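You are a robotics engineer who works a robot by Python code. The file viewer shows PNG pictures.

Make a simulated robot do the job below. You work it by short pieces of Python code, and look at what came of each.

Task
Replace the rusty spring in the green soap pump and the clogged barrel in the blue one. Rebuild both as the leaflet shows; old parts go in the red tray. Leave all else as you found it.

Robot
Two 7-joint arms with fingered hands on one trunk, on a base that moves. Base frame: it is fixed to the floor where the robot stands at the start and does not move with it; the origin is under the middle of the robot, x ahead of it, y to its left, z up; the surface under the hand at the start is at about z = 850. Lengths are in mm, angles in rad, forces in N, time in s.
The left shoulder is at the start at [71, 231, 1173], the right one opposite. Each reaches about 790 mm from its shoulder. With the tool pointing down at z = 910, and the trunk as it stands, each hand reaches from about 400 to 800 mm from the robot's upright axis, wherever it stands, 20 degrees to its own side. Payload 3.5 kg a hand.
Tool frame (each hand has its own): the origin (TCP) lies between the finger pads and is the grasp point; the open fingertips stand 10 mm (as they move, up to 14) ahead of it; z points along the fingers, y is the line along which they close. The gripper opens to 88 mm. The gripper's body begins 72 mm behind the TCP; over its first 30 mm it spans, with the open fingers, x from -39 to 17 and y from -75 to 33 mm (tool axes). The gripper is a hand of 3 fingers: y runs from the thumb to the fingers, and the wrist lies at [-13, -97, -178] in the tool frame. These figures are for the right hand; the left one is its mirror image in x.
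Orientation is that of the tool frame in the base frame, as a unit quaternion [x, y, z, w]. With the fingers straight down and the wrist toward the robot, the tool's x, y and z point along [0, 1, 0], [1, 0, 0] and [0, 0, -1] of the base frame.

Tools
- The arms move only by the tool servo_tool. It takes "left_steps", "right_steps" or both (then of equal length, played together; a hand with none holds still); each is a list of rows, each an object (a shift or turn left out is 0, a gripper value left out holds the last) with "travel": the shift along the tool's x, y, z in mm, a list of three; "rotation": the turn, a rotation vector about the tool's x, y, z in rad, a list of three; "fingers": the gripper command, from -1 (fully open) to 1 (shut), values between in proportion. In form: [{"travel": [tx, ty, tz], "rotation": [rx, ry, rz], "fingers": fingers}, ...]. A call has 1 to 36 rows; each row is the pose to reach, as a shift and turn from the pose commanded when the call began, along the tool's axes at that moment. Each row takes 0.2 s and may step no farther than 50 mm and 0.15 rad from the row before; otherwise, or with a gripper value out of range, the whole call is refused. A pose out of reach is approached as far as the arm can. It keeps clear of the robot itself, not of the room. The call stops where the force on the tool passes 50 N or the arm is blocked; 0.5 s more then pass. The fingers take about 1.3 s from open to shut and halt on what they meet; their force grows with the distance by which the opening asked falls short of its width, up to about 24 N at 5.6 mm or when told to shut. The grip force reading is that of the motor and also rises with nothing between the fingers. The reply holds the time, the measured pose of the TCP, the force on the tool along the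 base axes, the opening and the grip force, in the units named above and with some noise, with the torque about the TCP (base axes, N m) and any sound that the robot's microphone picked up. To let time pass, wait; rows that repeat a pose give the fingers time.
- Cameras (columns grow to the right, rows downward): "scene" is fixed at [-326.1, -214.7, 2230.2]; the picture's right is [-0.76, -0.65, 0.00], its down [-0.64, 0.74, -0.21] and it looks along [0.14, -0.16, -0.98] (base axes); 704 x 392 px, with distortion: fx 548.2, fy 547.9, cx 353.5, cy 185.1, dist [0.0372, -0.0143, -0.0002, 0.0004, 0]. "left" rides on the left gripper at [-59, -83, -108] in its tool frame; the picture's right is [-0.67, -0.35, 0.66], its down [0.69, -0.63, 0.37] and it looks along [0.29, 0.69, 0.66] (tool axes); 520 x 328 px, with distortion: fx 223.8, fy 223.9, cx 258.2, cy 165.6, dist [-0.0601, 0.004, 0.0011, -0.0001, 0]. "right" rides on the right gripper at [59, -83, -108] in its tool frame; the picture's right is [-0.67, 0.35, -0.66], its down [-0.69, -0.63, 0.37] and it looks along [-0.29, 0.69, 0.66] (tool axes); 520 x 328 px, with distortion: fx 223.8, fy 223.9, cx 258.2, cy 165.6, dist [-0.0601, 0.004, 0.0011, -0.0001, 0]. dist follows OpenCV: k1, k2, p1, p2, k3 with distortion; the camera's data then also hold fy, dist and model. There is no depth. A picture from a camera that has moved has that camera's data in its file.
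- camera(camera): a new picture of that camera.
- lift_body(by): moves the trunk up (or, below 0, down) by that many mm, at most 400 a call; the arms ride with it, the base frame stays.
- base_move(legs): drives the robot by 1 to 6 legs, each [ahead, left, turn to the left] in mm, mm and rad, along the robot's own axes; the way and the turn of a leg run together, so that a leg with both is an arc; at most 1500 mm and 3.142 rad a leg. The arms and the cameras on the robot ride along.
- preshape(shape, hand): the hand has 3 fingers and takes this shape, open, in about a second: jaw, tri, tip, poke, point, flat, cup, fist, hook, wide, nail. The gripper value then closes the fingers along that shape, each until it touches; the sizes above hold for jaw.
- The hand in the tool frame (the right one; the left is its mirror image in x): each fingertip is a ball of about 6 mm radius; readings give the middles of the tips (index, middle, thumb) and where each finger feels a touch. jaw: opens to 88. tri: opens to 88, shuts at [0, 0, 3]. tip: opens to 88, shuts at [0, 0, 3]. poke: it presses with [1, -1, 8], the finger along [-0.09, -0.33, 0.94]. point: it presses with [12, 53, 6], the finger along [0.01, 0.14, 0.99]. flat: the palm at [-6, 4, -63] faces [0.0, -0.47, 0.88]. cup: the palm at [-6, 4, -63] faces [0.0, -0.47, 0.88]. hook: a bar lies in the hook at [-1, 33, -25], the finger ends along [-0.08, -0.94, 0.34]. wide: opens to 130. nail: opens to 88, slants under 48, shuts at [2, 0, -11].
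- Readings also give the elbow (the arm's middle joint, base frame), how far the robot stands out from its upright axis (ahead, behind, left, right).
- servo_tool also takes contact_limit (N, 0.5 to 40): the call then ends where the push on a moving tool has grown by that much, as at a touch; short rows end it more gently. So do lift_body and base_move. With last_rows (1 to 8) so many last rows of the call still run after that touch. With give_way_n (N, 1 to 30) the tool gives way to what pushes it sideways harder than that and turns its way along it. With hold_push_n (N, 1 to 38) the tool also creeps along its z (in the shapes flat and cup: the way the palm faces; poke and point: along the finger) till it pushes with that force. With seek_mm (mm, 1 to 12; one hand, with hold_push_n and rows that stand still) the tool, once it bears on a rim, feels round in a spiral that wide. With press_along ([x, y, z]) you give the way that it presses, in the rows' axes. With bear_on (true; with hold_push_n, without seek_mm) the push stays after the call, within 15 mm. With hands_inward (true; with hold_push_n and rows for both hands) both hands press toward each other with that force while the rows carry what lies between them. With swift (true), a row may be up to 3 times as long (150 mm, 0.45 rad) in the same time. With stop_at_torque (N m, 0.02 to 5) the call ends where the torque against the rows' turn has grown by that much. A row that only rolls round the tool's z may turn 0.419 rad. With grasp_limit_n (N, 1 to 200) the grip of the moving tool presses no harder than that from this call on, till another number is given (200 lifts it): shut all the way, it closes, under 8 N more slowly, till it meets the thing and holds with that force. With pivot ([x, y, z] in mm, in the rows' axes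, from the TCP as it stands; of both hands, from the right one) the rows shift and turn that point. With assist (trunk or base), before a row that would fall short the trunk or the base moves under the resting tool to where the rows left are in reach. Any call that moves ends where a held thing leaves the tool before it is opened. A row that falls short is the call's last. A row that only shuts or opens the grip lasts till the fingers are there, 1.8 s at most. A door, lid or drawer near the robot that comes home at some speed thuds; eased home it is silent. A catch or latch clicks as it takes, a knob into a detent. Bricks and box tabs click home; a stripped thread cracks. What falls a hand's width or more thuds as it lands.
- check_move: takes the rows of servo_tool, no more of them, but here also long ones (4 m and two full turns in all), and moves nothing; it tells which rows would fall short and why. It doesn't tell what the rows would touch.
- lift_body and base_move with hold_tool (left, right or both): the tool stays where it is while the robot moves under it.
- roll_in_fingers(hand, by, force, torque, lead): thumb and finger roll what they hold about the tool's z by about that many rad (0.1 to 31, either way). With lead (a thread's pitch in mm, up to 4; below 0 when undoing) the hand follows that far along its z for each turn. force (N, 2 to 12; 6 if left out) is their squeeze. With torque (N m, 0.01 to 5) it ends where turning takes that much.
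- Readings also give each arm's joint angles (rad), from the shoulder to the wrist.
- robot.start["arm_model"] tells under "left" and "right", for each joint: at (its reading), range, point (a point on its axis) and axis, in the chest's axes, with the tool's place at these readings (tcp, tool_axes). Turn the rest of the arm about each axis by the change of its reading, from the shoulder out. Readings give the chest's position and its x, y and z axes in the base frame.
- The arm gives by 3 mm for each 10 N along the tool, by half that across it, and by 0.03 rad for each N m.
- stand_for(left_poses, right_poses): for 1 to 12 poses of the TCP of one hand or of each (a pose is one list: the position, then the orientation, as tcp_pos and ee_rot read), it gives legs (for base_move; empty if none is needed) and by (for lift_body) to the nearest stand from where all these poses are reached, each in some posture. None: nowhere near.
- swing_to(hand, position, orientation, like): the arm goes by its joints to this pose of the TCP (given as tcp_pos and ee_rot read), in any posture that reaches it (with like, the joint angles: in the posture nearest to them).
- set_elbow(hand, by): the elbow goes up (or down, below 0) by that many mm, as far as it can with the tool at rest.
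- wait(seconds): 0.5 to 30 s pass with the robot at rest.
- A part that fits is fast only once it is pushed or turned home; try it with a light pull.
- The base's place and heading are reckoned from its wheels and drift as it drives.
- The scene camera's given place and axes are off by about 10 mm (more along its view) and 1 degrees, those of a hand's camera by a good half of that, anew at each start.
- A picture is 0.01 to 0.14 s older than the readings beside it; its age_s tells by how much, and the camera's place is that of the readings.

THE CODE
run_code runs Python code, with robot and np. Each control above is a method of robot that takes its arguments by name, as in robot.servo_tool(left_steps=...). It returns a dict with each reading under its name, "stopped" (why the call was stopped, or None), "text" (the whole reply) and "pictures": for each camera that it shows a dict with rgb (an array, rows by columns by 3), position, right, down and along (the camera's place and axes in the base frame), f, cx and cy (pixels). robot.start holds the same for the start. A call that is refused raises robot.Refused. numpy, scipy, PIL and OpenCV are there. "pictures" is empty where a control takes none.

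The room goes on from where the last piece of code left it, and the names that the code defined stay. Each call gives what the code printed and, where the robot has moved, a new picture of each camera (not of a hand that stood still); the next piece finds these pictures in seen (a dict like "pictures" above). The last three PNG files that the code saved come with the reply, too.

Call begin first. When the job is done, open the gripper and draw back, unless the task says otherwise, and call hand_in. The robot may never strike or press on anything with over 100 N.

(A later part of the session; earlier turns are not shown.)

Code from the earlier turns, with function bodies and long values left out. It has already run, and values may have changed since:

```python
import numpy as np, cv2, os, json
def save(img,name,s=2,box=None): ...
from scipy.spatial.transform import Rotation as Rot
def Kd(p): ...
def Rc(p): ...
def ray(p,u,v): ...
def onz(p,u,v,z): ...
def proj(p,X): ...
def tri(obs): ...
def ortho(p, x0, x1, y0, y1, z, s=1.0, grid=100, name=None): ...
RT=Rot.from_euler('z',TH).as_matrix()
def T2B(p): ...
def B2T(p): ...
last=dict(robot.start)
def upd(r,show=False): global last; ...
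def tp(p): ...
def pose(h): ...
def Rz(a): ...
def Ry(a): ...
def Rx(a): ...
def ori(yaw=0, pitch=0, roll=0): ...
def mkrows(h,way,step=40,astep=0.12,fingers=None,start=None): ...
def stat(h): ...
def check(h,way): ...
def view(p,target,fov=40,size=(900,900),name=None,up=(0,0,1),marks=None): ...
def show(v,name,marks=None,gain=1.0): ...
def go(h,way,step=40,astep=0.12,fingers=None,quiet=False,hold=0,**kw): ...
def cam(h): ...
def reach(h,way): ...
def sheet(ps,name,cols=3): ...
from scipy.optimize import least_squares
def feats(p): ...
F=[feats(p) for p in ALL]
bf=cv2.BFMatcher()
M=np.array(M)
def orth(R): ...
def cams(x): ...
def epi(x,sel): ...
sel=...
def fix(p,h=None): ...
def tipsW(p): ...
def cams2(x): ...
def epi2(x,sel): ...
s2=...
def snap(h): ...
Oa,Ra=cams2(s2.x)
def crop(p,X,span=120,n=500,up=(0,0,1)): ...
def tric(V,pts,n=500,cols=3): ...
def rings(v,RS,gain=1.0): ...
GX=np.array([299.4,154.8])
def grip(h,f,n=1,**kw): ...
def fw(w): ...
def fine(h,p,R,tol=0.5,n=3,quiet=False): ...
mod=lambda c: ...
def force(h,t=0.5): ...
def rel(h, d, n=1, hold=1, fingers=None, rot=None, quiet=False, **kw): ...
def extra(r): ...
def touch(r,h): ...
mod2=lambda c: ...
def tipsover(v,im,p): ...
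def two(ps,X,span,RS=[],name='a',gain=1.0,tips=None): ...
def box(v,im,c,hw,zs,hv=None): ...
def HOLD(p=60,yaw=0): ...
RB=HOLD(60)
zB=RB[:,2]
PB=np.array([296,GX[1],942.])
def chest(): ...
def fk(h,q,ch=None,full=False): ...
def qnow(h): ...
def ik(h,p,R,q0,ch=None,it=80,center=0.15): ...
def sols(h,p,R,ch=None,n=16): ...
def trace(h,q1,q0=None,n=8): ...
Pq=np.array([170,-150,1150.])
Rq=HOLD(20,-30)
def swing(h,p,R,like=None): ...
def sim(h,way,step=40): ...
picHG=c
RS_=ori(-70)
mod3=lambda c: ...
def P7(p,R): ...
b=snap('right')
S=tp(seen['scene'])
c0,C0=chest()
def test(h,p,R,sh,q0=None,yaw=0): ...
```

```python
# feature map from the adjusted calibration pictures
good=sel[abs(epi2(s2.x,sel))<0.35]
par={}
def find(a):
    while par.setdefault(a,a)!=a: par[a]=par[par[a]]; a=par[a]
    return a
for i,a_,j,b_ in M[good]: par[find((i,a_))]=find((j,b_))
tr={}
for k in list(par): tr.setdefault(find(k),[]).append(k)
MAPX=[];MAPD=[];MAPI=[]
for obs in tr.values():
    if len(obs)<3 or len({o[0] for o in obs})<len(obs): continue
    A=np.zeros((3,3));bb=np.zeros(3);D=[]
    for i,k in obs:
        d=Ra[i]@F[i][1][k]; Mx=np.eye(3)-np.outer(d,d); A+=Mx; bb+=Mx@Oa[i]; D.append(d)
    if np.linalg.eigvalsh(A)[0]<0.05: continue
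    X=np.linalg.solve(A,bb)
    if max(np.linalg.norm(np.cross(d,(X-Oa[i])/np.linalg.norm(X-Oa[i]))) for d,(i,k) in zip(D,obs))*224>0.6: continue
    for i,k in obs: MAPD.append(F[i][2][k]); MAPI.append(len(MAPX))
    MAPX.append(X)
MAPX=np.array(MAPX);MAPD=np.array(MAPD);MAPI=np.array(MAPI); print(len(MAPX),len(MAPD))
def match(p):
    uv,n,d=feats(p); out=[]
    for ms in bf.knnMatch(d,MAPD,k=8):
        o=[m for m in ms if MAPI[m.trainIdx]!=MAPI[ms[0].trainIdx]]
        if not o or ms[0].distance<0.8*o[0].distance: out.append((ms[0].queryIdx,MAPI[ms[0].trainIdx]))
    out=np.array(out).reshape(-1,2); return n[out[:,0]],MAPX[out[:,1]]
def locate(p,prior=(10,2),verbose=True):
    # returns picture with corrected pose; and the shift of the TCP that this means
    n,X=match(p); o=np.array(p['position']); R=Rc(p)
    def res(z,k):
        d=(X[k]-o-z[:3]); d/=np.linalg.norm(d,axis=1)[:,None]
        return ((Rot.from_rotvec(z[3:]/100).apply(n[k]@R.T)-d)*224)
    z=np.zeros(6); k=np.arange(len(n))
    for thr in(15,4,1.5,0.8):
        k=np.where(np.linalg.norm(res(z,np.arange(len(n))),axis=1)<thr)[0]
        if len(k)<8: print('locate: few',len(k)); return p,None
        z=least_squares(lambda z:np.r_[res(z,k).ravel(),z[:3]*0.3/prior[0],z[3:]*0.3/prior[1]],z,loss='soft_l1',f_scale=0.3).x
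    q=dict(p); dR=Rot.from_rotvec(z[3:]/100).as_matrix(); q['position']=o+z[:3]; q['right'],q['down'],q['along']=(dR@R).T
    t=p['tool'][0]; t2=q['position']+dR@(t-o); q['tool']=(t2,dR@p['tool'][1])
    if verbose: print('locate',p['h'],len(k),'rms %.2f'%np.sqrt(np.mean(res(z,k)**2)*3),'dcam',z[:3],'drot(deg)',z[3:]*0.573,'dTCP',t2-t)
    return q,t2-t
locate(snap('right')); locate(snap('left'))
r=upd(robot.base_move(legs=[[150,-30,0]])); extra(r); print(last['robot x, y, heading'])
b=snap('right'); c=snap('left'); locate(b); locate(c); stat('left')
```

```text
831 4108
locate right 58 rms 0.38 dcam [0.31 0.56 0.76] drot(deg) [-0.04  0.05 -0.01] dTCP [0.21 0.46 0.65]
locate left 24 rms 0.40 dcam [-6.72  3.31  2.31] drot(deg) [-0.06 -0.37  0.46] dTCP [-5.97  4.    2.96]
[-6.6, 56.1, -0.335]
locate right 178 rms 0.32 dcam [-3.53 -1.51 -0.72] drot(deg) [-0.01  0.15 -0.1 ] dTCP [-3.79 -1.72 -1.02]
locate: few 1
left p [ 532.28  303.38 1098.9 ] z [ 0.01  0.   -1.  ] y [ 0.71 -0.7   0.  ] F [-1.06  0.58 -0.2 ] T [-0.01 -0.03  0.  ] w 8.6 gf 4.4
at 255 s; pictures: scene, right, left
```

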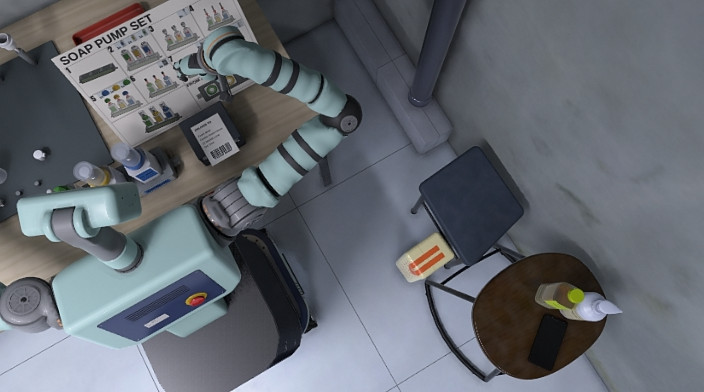

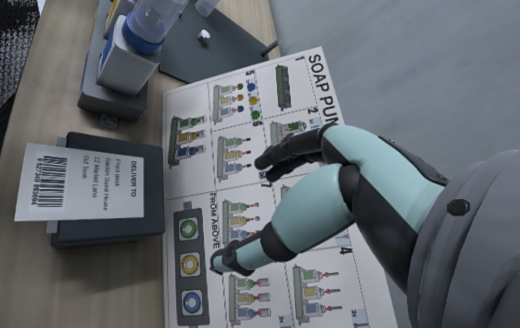

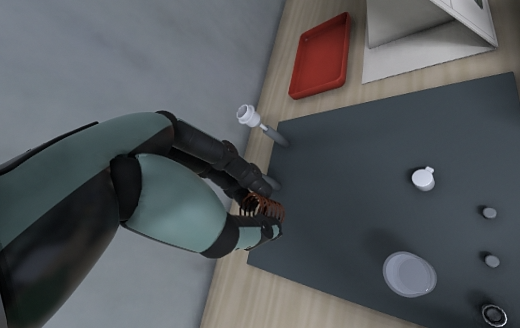

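```python
OFF=np.zeros(3)
def pB2T(p): return RT.T@np.array(p,float)+OFF
def pT2B(p): return RT@(np.array(p,float)-OFF)
def tp(p):
    q=dict(p)
    for k in('right','down','along'): q[k]=B2T(p[k])
    q['position']=pB2T(p['position']); return q
def pose(h): return pB2T(last[h+'_tcp_pos']), RT.T@Rot.from_quat(last[h+'_ee_rot']).as_matrix()
def chest(): return pB2T(last['chest position']), RT.T@orth(np.array(last['chest axes']).T)
def swing(h,p,R,like=None):
    kw={} if like is None else {'like':[float(x) for x in like]}
    r=upd(robot.swing_to(hand=h,position=[float(x) for x in pT2B(p)],orientation=[float(x) for x in Rot.from_matrix(RT@R).as_quat()],**kw)); extra(r); stat(h); print(qnow(h),pB2T(last[h+'_elbow']))
def elb(h): return pB2T(last[h+'_elbow'])
OFF=np.array([-4,-2,-1.])
RY=ori(-60,12)
w=[([590,170,1070],ori(-55,5)),([630,60,1020],RY),([680,-35,950],RY)]
print(reach('left',w+[([680,-35,870],RY)])); sim('left',w+[([680,-35,870],RY)],70)
```

```text
True
[ 549.  258. 1089.] [ 1.76  1.25 -0.76  1.54  2.32 -1.74  0.48] e0.0 m0.54 [ 298.  490. 1109.]
[ 569.  214. 1079.] [ 1.77  1.11 -0.76  1.47  2.25 -1.7   0.44] e0.0 m0.61 [ 325.  462. 1099.]
[ 590.  170. 1070.] [ 1.78  0.97 -0.75  1.38  2.18 -1.66  0.38] e0.0 m0.69 [ 349.  428. 1090.]
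[ 610.  115. 1045.] [ 1.74  0.83 -0.74  1.32  2.04 -1.55  0.31] e0.0 m0.82 [ 368.  394. 1068.]
[ 630.   60. 1020.] [ 1.73  0.67 -0.73  1.21  1.92 -1.43  0.21] e0.0 m0.94 [ 382.  353. 1049.]
[655.  13. 985.] [ 1.75  0.5  -0.75  1.    1.83 -1.34  0.1 ] e0.0 m0.90 [ 390.  301. 1039.]
[680. -35. 950.] [ 1.82  0.28 -0.75  0.64  1.78 -1.23 -0.11] e0.0 m0.60 [ 386.  232. 1042.]
[680. -35. 910.] [ 1.74  0.28 -0.77  0.67  1.75 -1.16 -0.15] e0.0 m0.64 [ 386.  238. 1019.]
[680. -35. 870.] [ 1.68  0.26 -0.79  0.67  1.72 -1.09 -0.2 ] e0.0 m0.64 [383. 238. 997.]
at 255 s; pictures: scene
```

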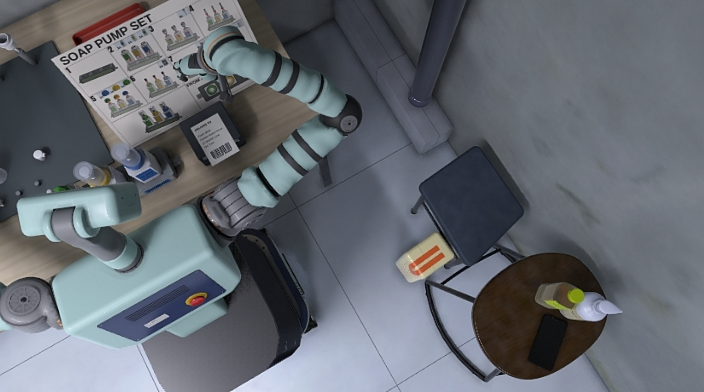

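```python
RY=ori(-60,28)
w=[([590,170,1070],ori(-55,10)),([630,60,1020],ori(-60,22)),([660,-30,950],RY)]
print(reach('left',w+[([660,-35,870],RY)])); sim('left',w+[([660,-35,870],RY)],90)
go('left',w[:2],step=30); print(elb('left'))
c=snap('left')
```

```text
True
[ 559.  236. 1084.] [ 1.73  1.2  -0.74  1.54  2.27 -1.66  0.44] e0.0 m0.60 [ 308.  483. 1100.]
[ 590.  170. 1070.] [ 1.72  1.01 -0.71  1.45  2.13 -1.55  0.34] e0.0 m0.73 [ 343.  442. 1079.]
[ 610.  115. 1045.] [ 1.66  0.87 -0.69  1.42  1.98 -1.39  0.26] e0.0 m0.88 [ 361.  413. 1050.]
[ 630.   60. 1020.] [ 1.61  0.72 -0.67  1.35  1.84 -1.23  0.15] e0.0 m1.02 [ 374.  377. 1021.]
[645.  15. 985.] [ 1.57  0.59 -0.69  1.27  1.71 -1.09  0.07] e0.0 m0.99 [380. 345. 997.]
[660. -30. 950.] [ 1.56  0.45 -0.7   1.14  1.62 -0.94 -0.04] e0.0 m0.85 [382. 306. 977.]
[660. -35. 870.] [ 1.43  0.39 -0.73  1.1   1.57 -0.82 -0.18] e0.0 m0.79 [370. 301. 935.]
left p [ 630.78   61.46 1020.6 ] z [ 0.19 -0.32 -0.93] y [ 0.47 -0.8   0.37] F [-0.18  1.1  -0.2 ] T [-0.01  0.01  0.04] w 10.2 gf 4.3
   err 1.8 mm 0.3 deg
[ 369.86  380.54 1023.6 ]
at 259 s; pictures: scene, left
```

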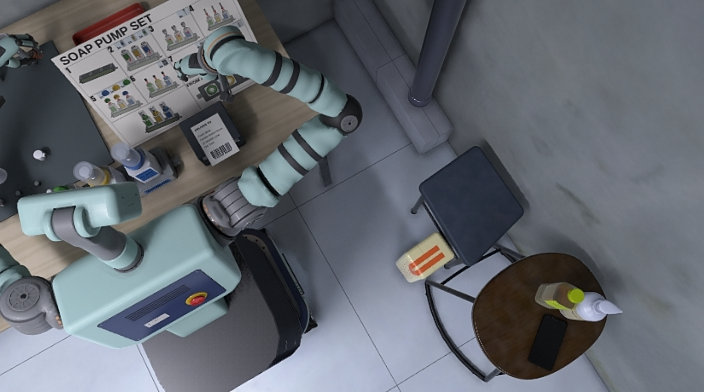

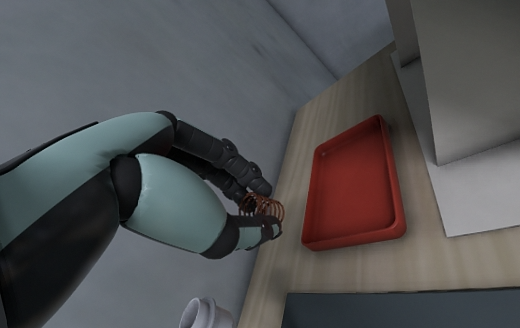

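```python
print('tray corners',[onz(c,u,v,874).round() for u,v in[(303,245),(405,228),(383,114),(317,147)]])
r=upd(robot.set_elbow(hand='left',by=120)); extra(r); print(elb('left'),qnow('left'))
RY=ori(-60,22)
if reach('left',[([660,-30,950],RY),([660,-35,870],RY)]):
    go('left',([660,-30,950],RY),step=25); print(elb('left'),qnow('left'))
```

```text
tray corners [array([729.,   5., 874.]), array([601.,   6., 874.]), array([ 606., -184.,  874.]), array([ 732., -189.,  874.])]
[ 342.23  398.51 1147.6 ] [ 2.06  0.95 -1.54  1.38  2.42 -0.65 -0.24]
left p [659.33 -30.06 950.6 ] z [ 0.19 -0.32 -0.93] y [ 0.46 -0.8   0.37] F [ 0.   0.  -0.6] T [ 0.02 -0.   -0.03] w 11.0 gf 4.8
   err 0.9 mm 0.3 deg
[ 378.74  312.05 1105.  ] [ 2.01  0.63 -1.57  1.11  2.35 -0.54 -0.28]
at 262 s; pictures: scene, left
```

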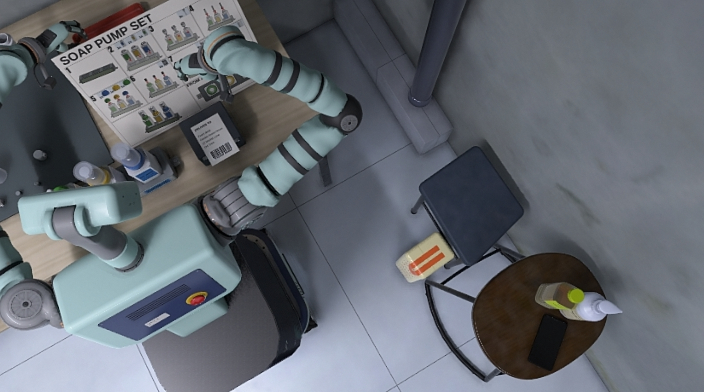

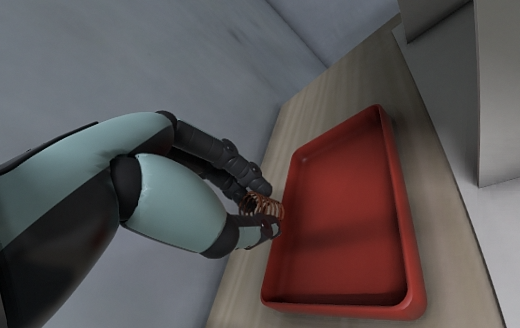

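```python
go('left',([672,-42,895],RY),step=20); print(elb('left'))
r=rel('left',[0,0,-30],n=20,hold=0,contact_limit=2); print(elb('left'))
grip('left',fw(28))
rel('left',[-5,5,60],n=5)
c=snap('left'); two([c],[670,-60,865],200);
```

```text
left p [671.94 -43.73 896.6 ] z [ 0.19 -0.32 -0.93] y [ 0.46 -0.8   0.37] F [ 0.32  0.01 -0.5 ] T [0.01 0.01 0.  ] w 11.9 gf 3.7
   err 2.4 mm 0.3 deg
[ 387.57  289.93 1065.9 ]
STOPPED: stopped in row 19 (left hand): the force on the tool changed by as much as was asked; the commanded pose now lies on the row's line, as far along as the tool got
left p [672.47 -43.43 870.2 ] z [ 0.19 -0.33 -0.93] y [ 0.46 -0.8   0.38] F [-0.44  0.05  1.2 ] T [0. 0. 0.] w 10.6 gf 5.8
[ 386.67  290.67 1045.3 ]
left grip 0.36 w 26.6 gf 0.0 tips [[-7.8, 19.0, 3.8], [7.9, 19.4, 3.4], [0.1, -19.6, 3.3]] F [ 0.83 -0.55  0.4 ]
left p [668.16 -38.49 930.8 ] z [ 0.19 -0.33 -0.93] y [ 0.46 -0.8   0.38] F [-0.3   0.85 -0.4 ] T [-0.02 -0.01  0.04] w 28.0 gf 0.1
at 271 s; pictures: scene, left, a.png
```

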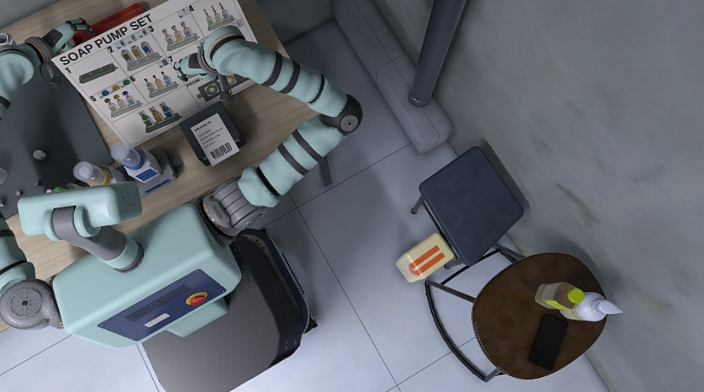

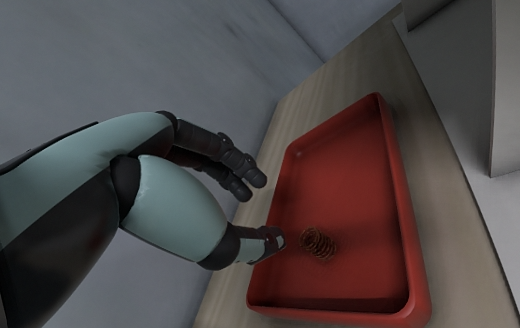

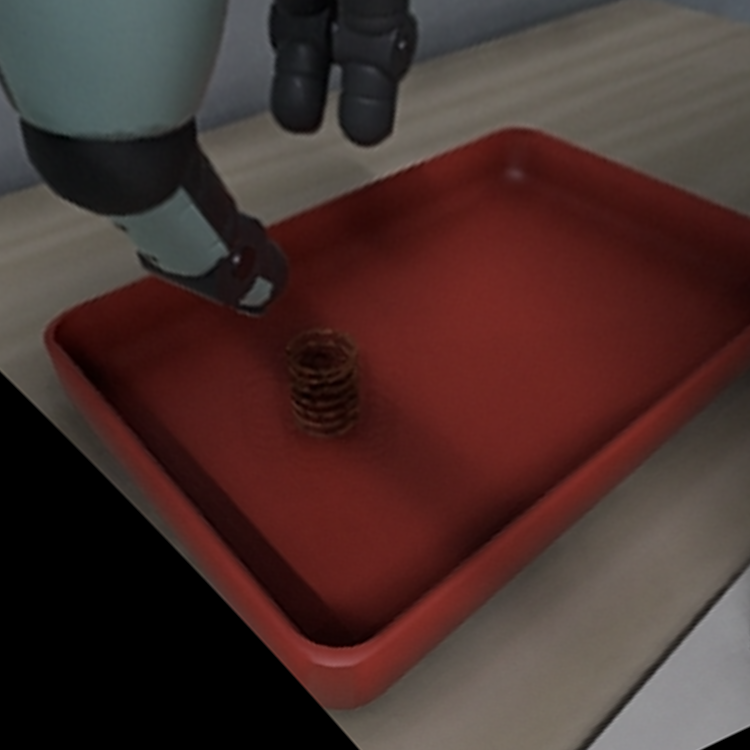

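```python
go('left',[([650,-10,1000],RY),([630,60,1040],ori(-60,18)),([600,160,1070],ori(-45,10))],step=30,quiet=True)
NB=[]
for p,R in[([660,190,1030],ori(-20,10)),([640,140,1030],ori(10,15))]:
    if reach('left',[(p,R)]): go('left',(p,R),step=30,quiet=True); NB.append(snap('left'))
go('left',([530,300,1100],ori(-45)),step=35,quiet=True)
modN=lambda c,z:[(c,z,15),(c,z-11.5,19.5),(c,z-32,15),(c,z-44,3.3),(c,928,8.5)]
two(NB,[725,122,960],110,modN([725,122],994.3));
r=upd(robot.base_move(legs=[[-150,30,0]])); extra(r)
r=upd(robot.lift_body(by=100)); extra(r); print(chest(),last['robot x, y, heading'])
b=snap('right'); c=snap('left'); locate(b); locate(c); stat('left'); stat('right')
```

```text
left p [ 597.75  162.01 1072.1 ] z [ 0.12 -0.12 -0.98] y [ 0.69 -0.7   0.17] F [-0.22  0.03  0.  ] T [ 0.02 -0.02 -0.01] w 28.1 gf 0.1
   err 3.7 mm 0.1 deg
left p [ 661.35  186.99 1027.9 ] z [ 0.17 -0.05 -0.98] y [ 0.92 -0.34  0.18] F [-0.31 -0.32  0.2 ] T [ 0.   -0.01  0.01] w 28.1 gf 0.1
   err 3.9 mm 0.5 deg
left p [ 532.7   303.59 1099.6 ] z [ 0.  0. -1.] y [ 0.7  -0.71  0.  ] F [-0.7   0.18 -0.7 ] T [-0.01 -0.    0.01] w 28.1 gf 0.1
   err 4.5 mm 0.6 deg
(array([-163.09,   77.24, 1144.1 ]), array([[ 0.99, -0.01,  0.15],
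       [ 0.01,  1.  ,  0.  ],
       [-0.15,  0.  ,  0.99]])) [-139.2, 133.9, -0.335]
locate right 75 rms 0.30 dcam [-0.1   0.91  0.07] drot(deg) [ 0.19 -0.21 -0.1 ] dTCP [0.34 1.06 0.54]
locate left 80 rms 0.32 dcam [ 4.66 -0.78  1.85] drot(deg) [ 0.12  0.09 -0.14] dTCP [ 4.46 -0.82  1.67]
left p [ 383.7   333.02 1199.8 ] z [-0.  0. -1.] y [ 0.7  -0.71 -0.  ] F [-0.35  0.09  0.4 ] T [ 0.02 -0.   -0.01] w 28.1 gf 0.1
right p [ 193.54 -227.41 1198.5 ] z [ 0.07 -0.05 -1.  ] y [0.64 0.77 0.  ] F [ 0.15 -1.01 -1.1 ] T [ 0.01 -0.02  0.01] w 71.9 gf 0.1
at 285 s; pictures: scene, right, left, a.png
```

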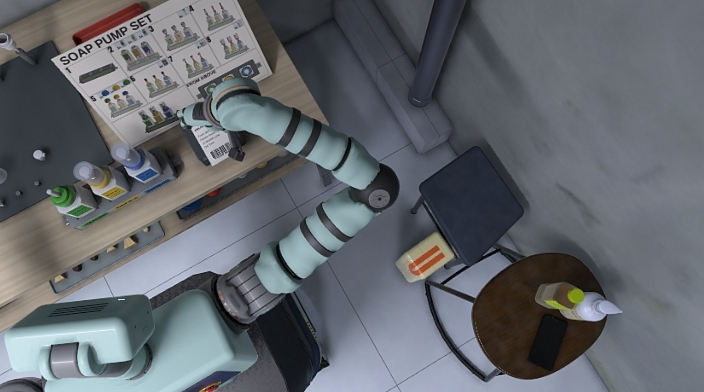

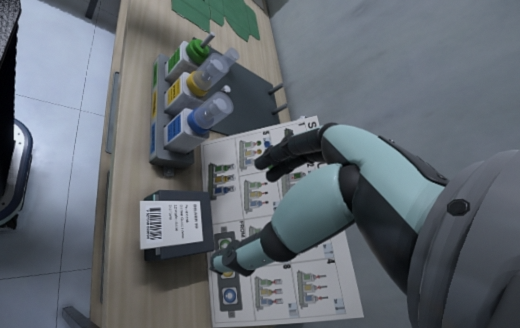

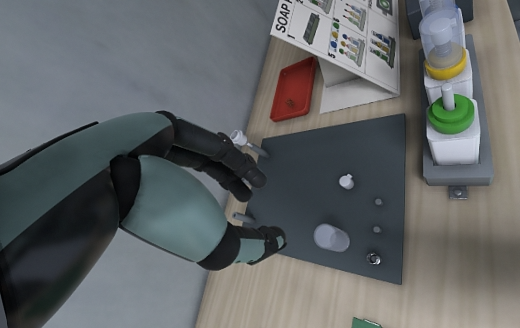

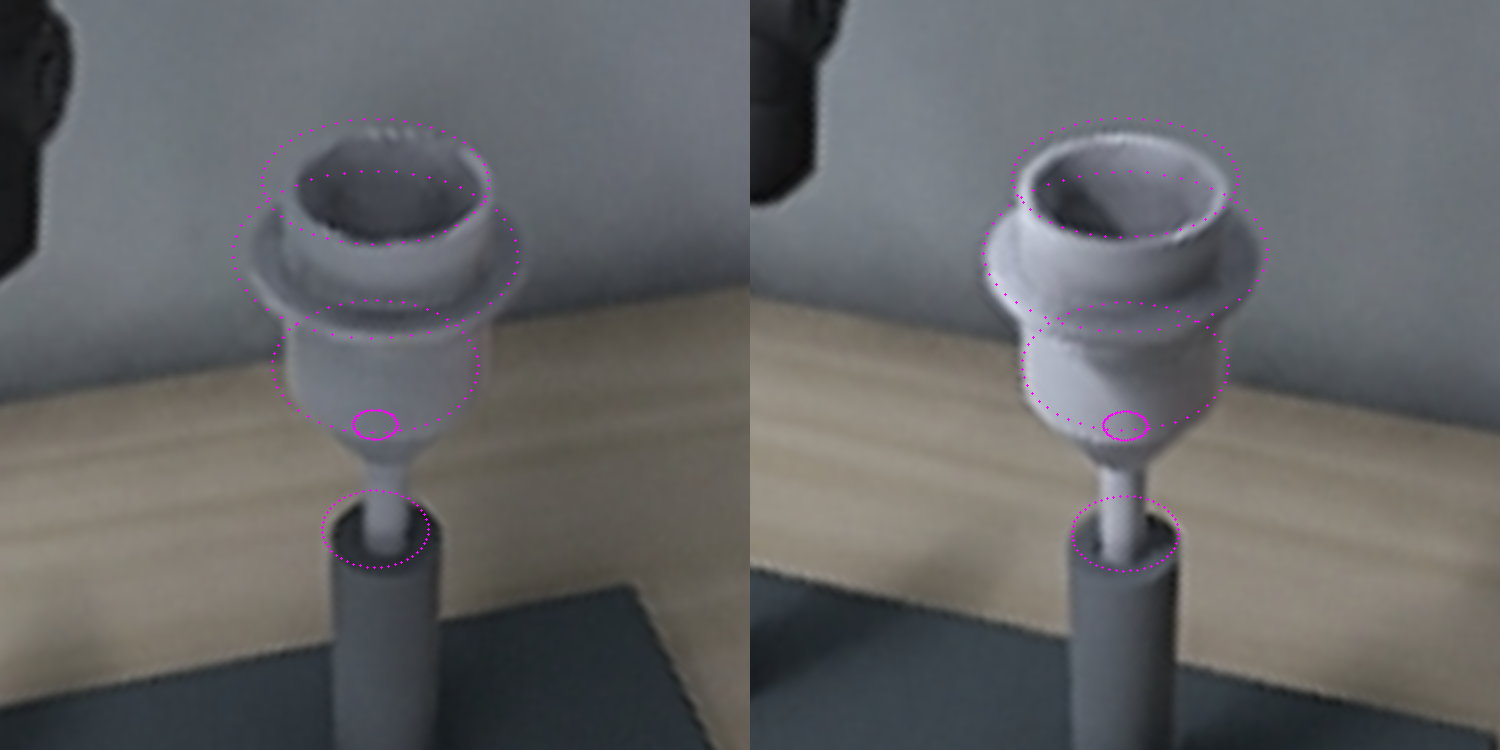

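```python
def reloc(pics,apply=True):
    global RT,OFF
    D=[]
    for p in pics:
        q,d=locate(p,verbose=False)
        if d is None: continue
        n,X=match(p); dd=X-q['position']; dd/=np.linalg.norm(dd,axis=1)[:,None]
        k=np.linalg.norm(n@Rc(q).T-dd,axis=1)*224<0.8; idx=np.where(k)[0]
        D.append((p,n[k]@Rc(p).T,X[k]))
    ctr=np.array([300,70,0.])
    def res(z):
        R=Rz(z[3]); out=[]
        for p,n,X in D:
            o=R@(p['position']-ctr)+ctr+z[:3]; d=X-o; d/=np.linalg.norm(d,axis=1)[:,None]
            out.append(((n@R.T-d)*224).ravel()*np.sqrt(60/max(60,len(n))))
        return np.concatenate(out)
    z=least_squares(res,np.zeros(4),loss='soft_l1').x; print('reloc',len(D),z,'rms',np.sqrt(np.mean(res(z)**2)*3))
    if apply:
        R=Rz(z[3]); OFF=R@(OFF-ctr)+ctr+z[:3]; RT=RT@R.T
    return z
ps=[b,c]
go('right',([210,-100,1130],HOLD(5,-25)),quiet=True); ps.append(snap('right'))
go('left',([300,150,1150],ori(-30,15)),quiet=True); ps.append(snap('left'))
go('left',([260,130,1130],ori(-10,0)),quiet=True); ps.append(snap('left'))
go('left',([330,220,1130],ori(-45,0)),quiet=True); ps.append(snap('left'))
go('right',([210,20,1070],HOLD(10,-15)),quiet=True); ps.append(snap('right'))
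for p in ps: locate(p)
reloc(ps); print(OFF,np.arctan2(RT[1,0],RT[0,0]))
```

```text
right p [ 215.2   -99.22 1132.5 ] z [ 0.08 -0.04 -1.  ] y [ 0.43  0.9  -0.01] F [-0.36  0.4  -0.4 ] T [-0.01 -0.    0.01] w 71.9 gf 0.1
   err 5.8 mm 0.5 deg
left p [ 299.57  145.34 1150.8 ] z [ 0.22 -0.13 -0.97] y [ 0.83 -0.49  0.26] F [ 0.39 -0.5  -0.7 ] T [ 0.01  0.03 -0.02] w 28.1 gf 0.1
   err 4.7 mm 0.4 deg
left p [ 329.23  220.33 1127.1 ] z [-0.   -0.01 -1.  ] y [ 0.71 -0.71  0.01] F [-0.31 -0.32  0.2 ] T [ 0.   -0.01  0.03] w 28.1 gf 0.0
   err 3.0 mm 0.6 deg
locate right 75 rms 0.30 dcam [-0.1   0.91  0.07] drot(deg) [ 0.19 -0.21 -0.1 ] dTCP [0.34 1.06 0.54]
locate left 80 rms 0.32 dcam [ 4.66 -0.78  1.85] drot(deg) [ 0.12  0.09 -0.14] dTCP [ 4.46 -0.82  1.67]
locate right 96 rms 0.33 dcam [3.14 0.01 2.14] drot(deg) [ 0.13  0.02 -0.05] dTCP [3.16 0.16 2.22]
locate left 339 rms 0.23 dcam [3.2  1.8  1.27] drot(deg) [-0.11  0.02 -0.06] dTCP [3.18 1.53 1.24]
locate left 143 rms 0.24 dcam [2.55 1.27 0.09] drot(deg) [-0.04 -0.19 -0.13] dTCP [2.98 1.01 0.35]
locate left 202 rms 0.32 dcam [5.53 0.02 1.66] drot(deg) [ 0.02  0.13 -0.09] dTCP [ 5.28 -0.1   1.44]
locate right 15 rms 0.19 dcam [ 2.35 -0.82 -1.28] drot(deg) [ 0.32 -0.15  0.13] dTCP [ 2.46 -0.02 -0.66]
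reloc 7 [ 3.04  1.05  1.53 -0.08] rms 0.3091097199047055
[-1.06 -0.51  0.53] -0.3405370838454324
at 296 s; pictures: scene, right, left
```

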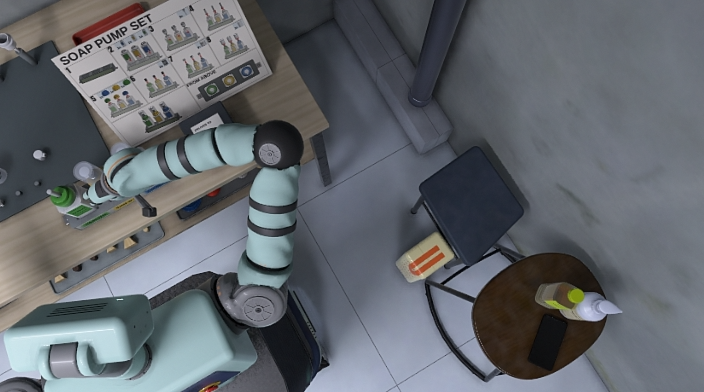

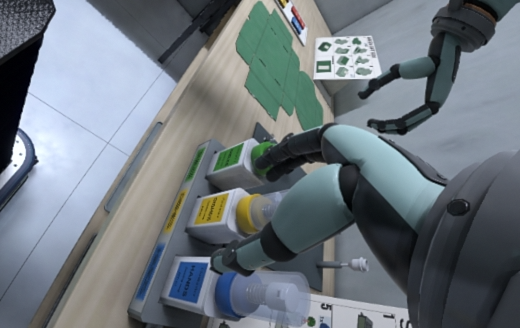

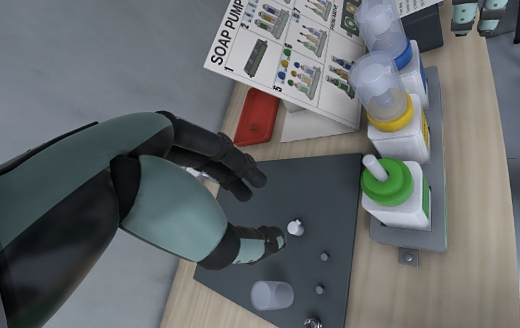

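```python
OBS_G=PB-zB*75
w=[([210,120,1020],HOLD(35,-5)),(OBS_G,RB)]
if reach('right',w): go('right',w,step=30,fingers=fw(14),quiet=True)
SP=np.array([412.7,341.2])
w=[([*SP,1050],RS_),([*SP,915],RS_)]
if reach('left',w+[([*SP,873],RS_)]):
    go('left',w,step=35,fingers=fw(36),quiet=True); fine('left',np.array([*SP,905]),RS_,tol=1)
c=snap('left'); b=snap('right')
modS=lambda c:[(c,883,8.7),(c,858,8.7)]
two([c,b],[*SP,875],80,modS(SP)); print(elb('left'))
```

```text
right hand would fall short: row 1, 2 (row 1: joint 2 at its end (1 is at the shoulder); short by 106.0 mm and 0.454 rad; another posture of the arm reaches the last pose; with assist the robot looks for a place from which the rows are in reach)
right fingertips at the last pose, as now bent (base frame): [[280.0, 109.0, 972.0], [288.0, 107.0, 984.0], [256.0, 31.0, 979.0]]
left p [410.91 344.07 915.93] z [ 0.  0. -1.] y [ 0.35 -0.94  0.  ] F [-0.01 -1.17 -0.1 ] T [ 0.02  0.01 -0.01] w 35.0 gf 0.0
   err 3.5 mm 0.3 deg
left p [413.09 340.92 905.43] z [ 0.  0. -1.] y [ 0.34 -0.94 -0.  ] F [-0.47 -0.17 -0.3 ] T [ 0.02  0.05 -0.01] w 35.0 gf 0.0
[ 112.53  518.75 1093.83]
at 301 s; pictures: scene, left, a.png
```

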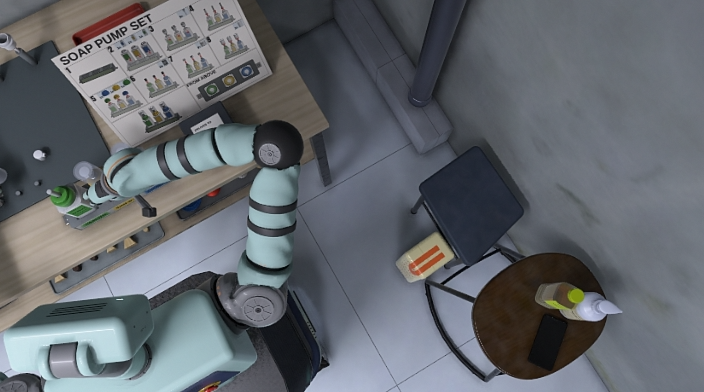

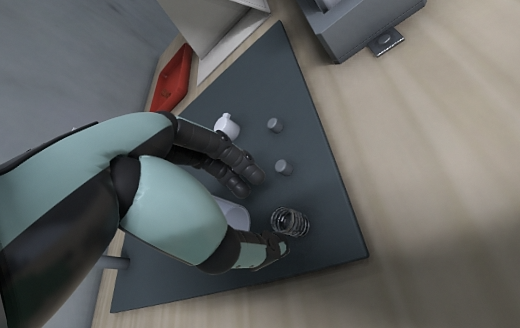

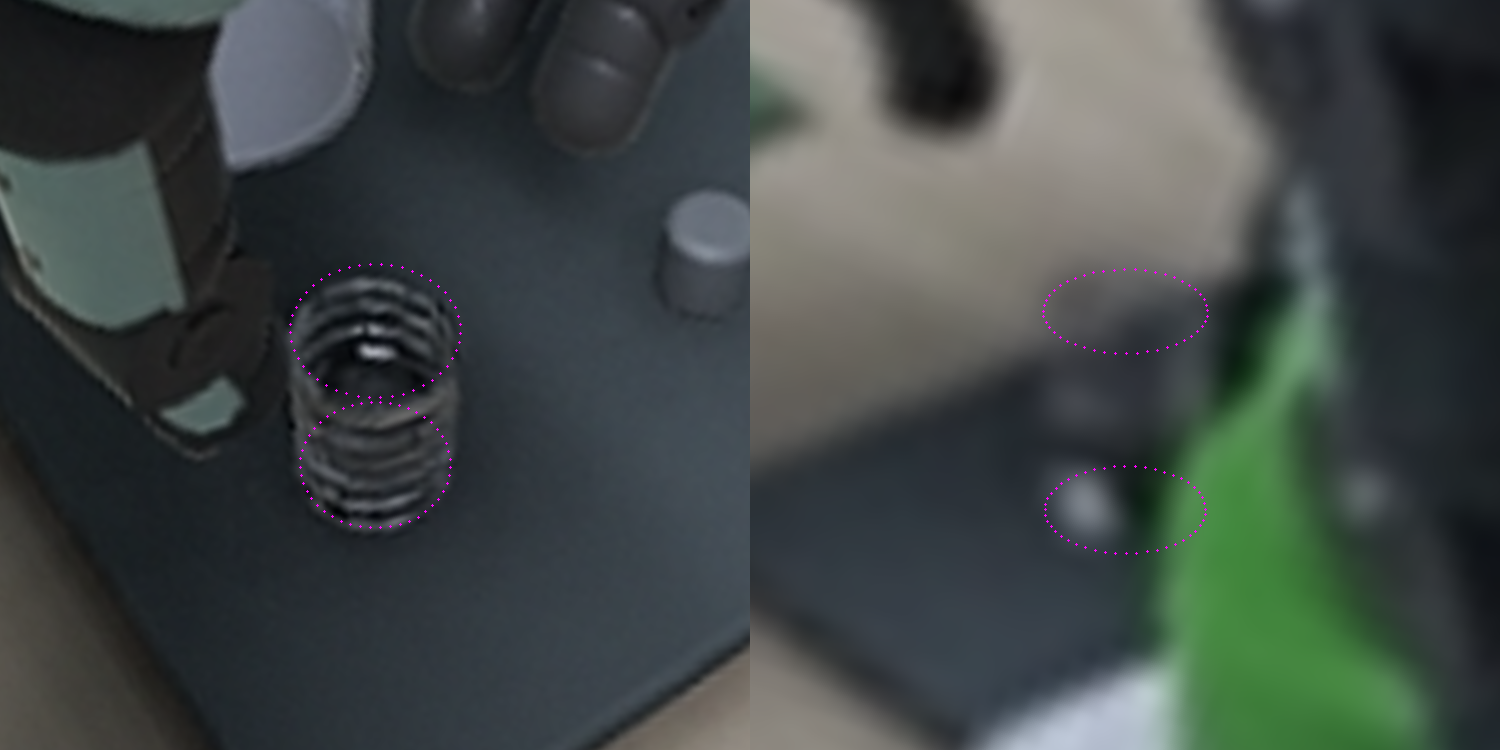

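```python
rel('left',[0,0,-31],n=8,contact_limit=3,quiet=True); fine('left',np.array([*SP,874.5]),RS_,tol=1,n=2)
r=grip('left',1,2,grasp_limit_n=6); touch(r,'left'); print(force('left'))
r=rel('left',[0,0,30],n=6); touch(r,'left')
go('left',[([*SP,1050],RS_),([340,260,1100],RS_)],step=30,quiet=True)
c=snap('left'); two([c],c['tool'][0],70,[(c['tool'][0],c['tool'][0][2]-16.5,8.7),(c['tool'][0],c['tool'][0][2]+6.5,8.7)])
print(qnow('right'),elb('right'))
o=sols('right',np.array([210,20,1070.]),HOLD(10,-15),n=1)
q1,e,m,pts=ik('right',np.array([205,20,1075.]),HOLD(10,-15),np.array([1.36,1.,-0.72,2.27,1.94,-1.57,0.65])); trace('right',q1)
```

```text
left p [413.24 341.08 874.73] z [-0.  0. -1.] y [ 0.34 -0.94 -0.  ] F [ 0.49 -0.78 -0.2 ] T [ 0.02 -0.02 -0.03] w 35.0 gf 0.2
left grip 1 w 12.5 gf 6.0 tips [[-8.2, 11.0, 3.1], [7.0, 12.3, 3.9], [-0.1, -12.1, 2.1]] F [ 0.67 -0.4   0.6 ]
  touch [[-5.4, 6.9, 3.2], [4.7, 9.4, 3.5], [0.7, -9.1, 2.1]]
[-0.07 -0.17 -0.06]
left p [412.27 342.01 905.03] z [-0.  0. -1.] y [ 0.34 -0.94 -0.  ] F [-0.11  0.6  -0.2 ] T [0. 0. 0.] w 12.3 gf 5.3
  touch [[-6.0, 6.6, 3.5], [3.5, 8.0, 2.1], [0.8, -8.9, 2.2]]
left p [ 342.39  259.   1101.83] z [-0. -0. -1.] y [ 0.34 -0.94  0.  ] F [-0.09  1.45 -0.3 ] T [ 0.02  0.02 -0.01] w 12.3 gf 5.7
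   err 3.2 mm 0.3 deg
[-0.87  2.56  1.36  2.15  2.08 -0.74  0.2 ] [  54.51 -323.5  1313.93]
0 [-0.78  2.57  1.24  2.15  2.13 -0.67  0.13] margin 0.00 elbow [  50. -319. 1328.] wrist [ 167.  -69. 1247.]
  tcp [ 209.   23. 1072.] z [ 0.2 -0.  -1. ] elbow [  57. -324. 1316.] wrist [ 166.  -66. 1249.]
  tcp [ 244.  -70. 1108.] z [ 0.3 -0.2 -1. ] elbow [  -1. -363. 1329.] wrist [ 162. -131. 1283.]
  tcp [ 253. -149. 1134.] z [ 0.3 -0.2 -0.9] elbow [ -50. -400. 1312.] wrist [ 150. -194. 1303.]
  tcp [ 250. -200. 1138.] z [ 0.3 -0.2 -0.9] elbow [ -77. -432. 1269.] wrist [ 138. -245. 1301.]
  tcp [ 249. -213. 1123.] z [ 0.2 -0.1 -1. ] elbow [ -74. -451. 1215.] wrist [ 139. -271. 1283.]
  tcp [ 251. -185. 1102.] z [ 0.2  0.  -1. ] elbow [ -40. -453. 1163.] wrist [ 153. -264. 1261.]
  tcp [ 250. -126. 1087.] z [ 0.1  0.1 -1. ] elbow [  17. -434. 1129.] wrist [ 171. -223. 1247.]
  tcp [ 236.  -51. 1080.] z [ 0.1  0.1 -1. ] elbow [  83. -393. 1121.] wrist [ 179. -153. 1246.]
  tcp [ 205.   20. 1075.] z [ 0.2 -0.  -1. ] elbow [ 144. -334. 1142.] wrist [ 162.  -69. 1252.]
at 310 s; pictures: scene, left, a.png
```

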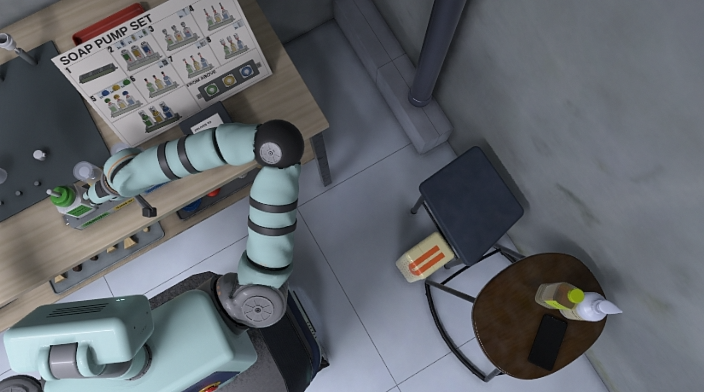

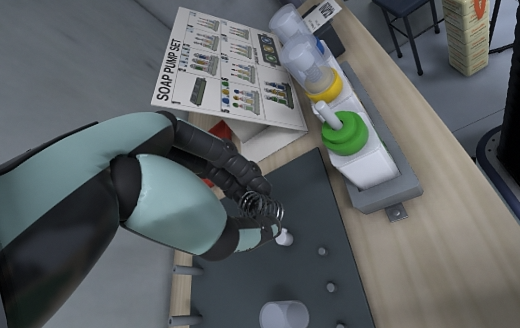

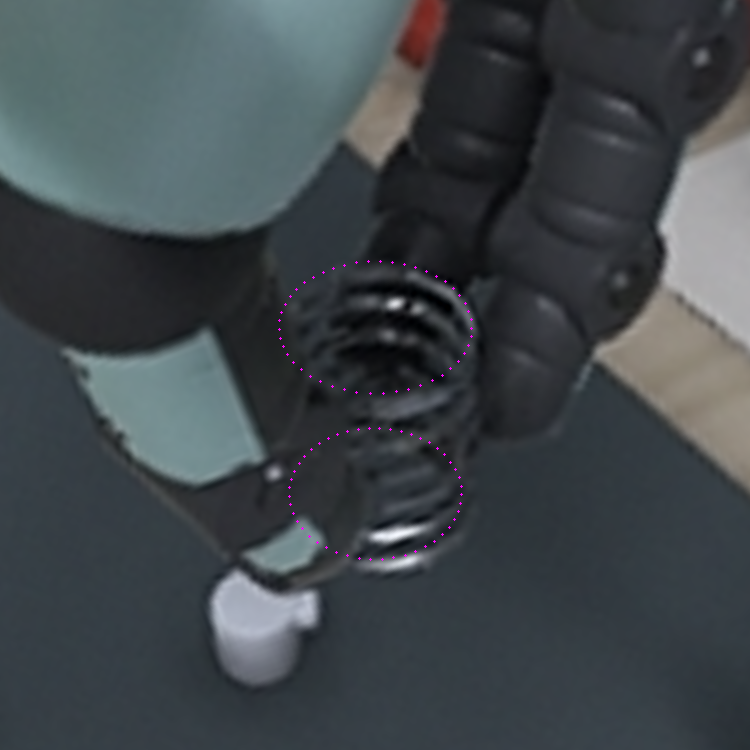

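```python
go('right',[([200,-110,1140],HOLD(10,-40))],quiet=True)
swing('right',Pq,Rq,[0.95,1.62,-0.05,2.41,2.32,-1.6,0.5])
w=[([210,-100,1130],HOLD(5,-25)),([210,20,1070],HOLD(10,-15)),([210,120,1020],HOLD(35,-5)),(OBS_G,RB)]
if reach('right',w): go('right',w,step=30,astep=0.1,fingers=fw(14))
go('left',[([*GX,1100],RS_)],step=25,quiet=True); fine('left',np.array([*GX,1070]),RS_,tol=1)
c=snap('left'); b=snap('right')
two([c,b],[*GX,1045],90,mod3(GX)[:1]+mod3(GX)[3:]);
```

```text
right p [ 195.43 -111.03 1140.63] z [ 0.13 -0.11 -0.99] y [0.65 0.76 0.  ] F [-0.29  0.22 -0.3 ] T [ 0.04 -0.04 -0.01] w 71.9 gf 0.1
   err 4.7 mm 0.3 deg
right p [ 171.   -148.65 1149.93] z [ 0.29 -0.17 -0.94] y [ 0.5   0.87 -0.  ] F [-0.6   0.21  0.  ] T [ 0.03  0.02 -0.01] w 71.9 gf 0.0
[ 0.8   1.72  0.11  2.43  2.33 -1.5   0.45] [ -44.27 -448.04 1219.73]
right p [230.94 153.74 978.73] z [ 0.87 -0.   -0.5 ] y [ 0.  1. -0.] F [-0.41 -0.04 -0.1 ] T [ 0.02 -0.02  0.01] w 14.1 gf 0.0
   err 1.3 mm 0.2 deg
left p [ 298.93  154.7  1069.13] z [ 0.01  0.   -1.  ] y [ 0.34 -0.94  0.  ] F [ 0.56  0.52 -0.5 ] T [-0.01  0.02  0.02] w 12.2 gf 5.9
at 323 s; pictures: scene, right, left, a.png
```

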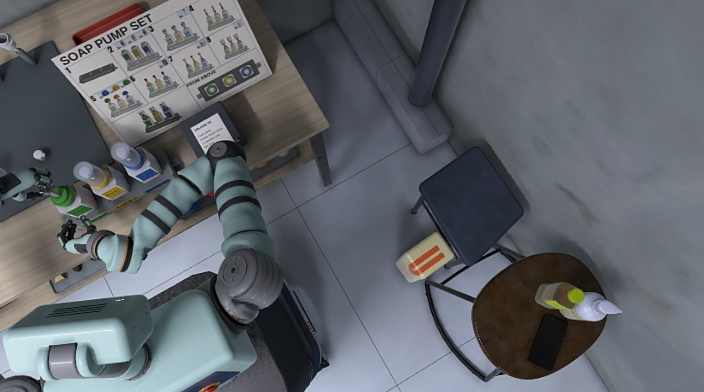

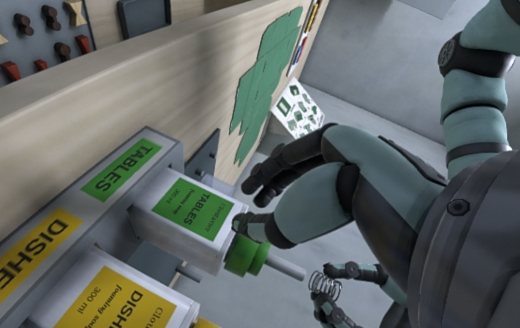

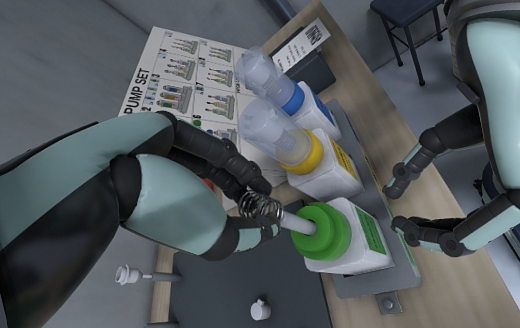

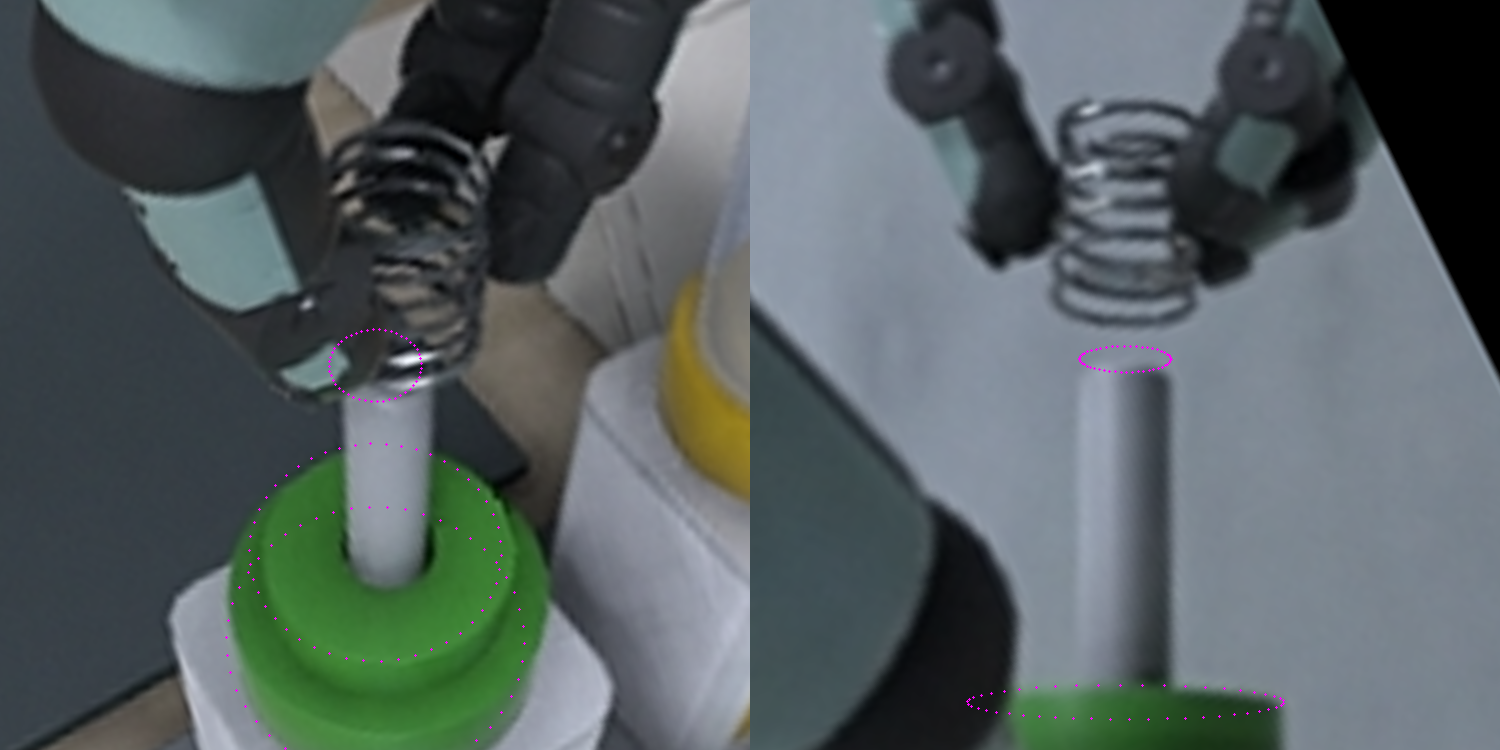

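```python
def align(V,offs,span,n=750):
    # offs: pixels by which the held part lies to the right of the target, in each crop
    A=np.array([v['right'][:2] for v in V]); d=np.linalg.lstsq(A,-np.array(offs)*span/n,rcond=None)[0]; print('shift',d); return d
V=[crop(p,[*GX,1045],90,750) for p in(c,b)]
d=align(V,[16,0],90)
rel('left',[*d,-3],n=1,hold=2)
c=snap('left'); b=snap('right')
V=two([c,b],[*GX,1045],70,[]);
```

```text
shift [2.1  0.94]
left p [ 300.81  155.37 1066.63] z [ 0.01  0.   -1.  ] y [ 0.34 -0.94  0.  ] F [-0.43 -0.58  0.2 ] T [-0.03 -0.02  0.04] w 12.2 gf 5.9
at 325 s; pictures: scene, a.png
```

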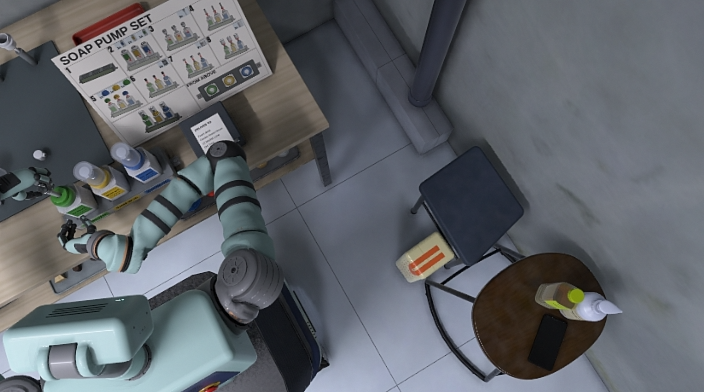

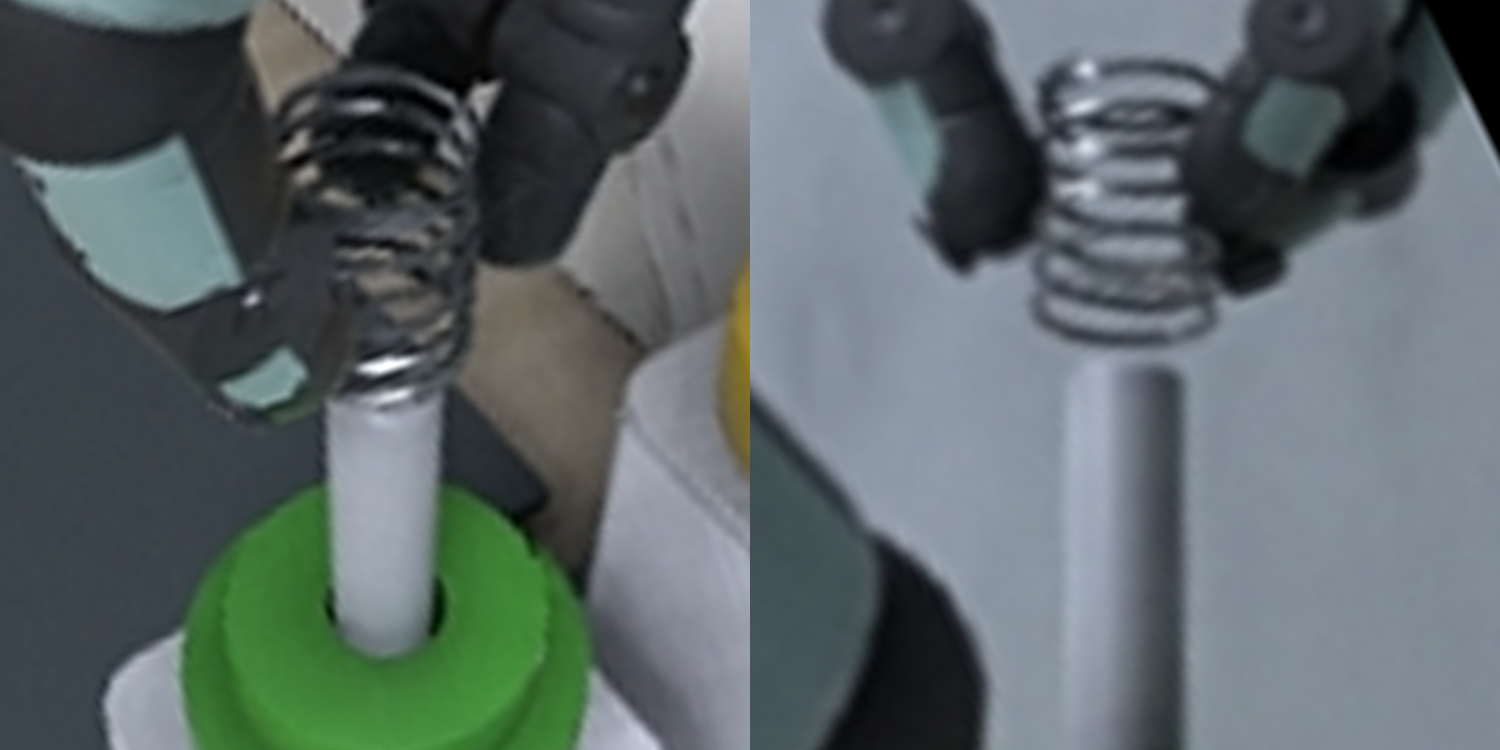

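```python
rel('left',[0,0,-12],n=10,hold=0,contact_limit=2)
print(force('left'))
c=snap('left'); b=snap('right')
V=two([c,b],[*GX,1040],80,[]);
```

```text
left p [ 299.99  155.29 1054.83] z [ 0.01  0.   -1.  ] y [ 0.34 -0.94  0.  ] F [ 0.42 -0.28  0.  ] T [-0.01  0.01  0.  ] w 12.2 gf 6.2
[0.25 0.26 0.01]
at 329 s; pictures: scene, left, a.png
```

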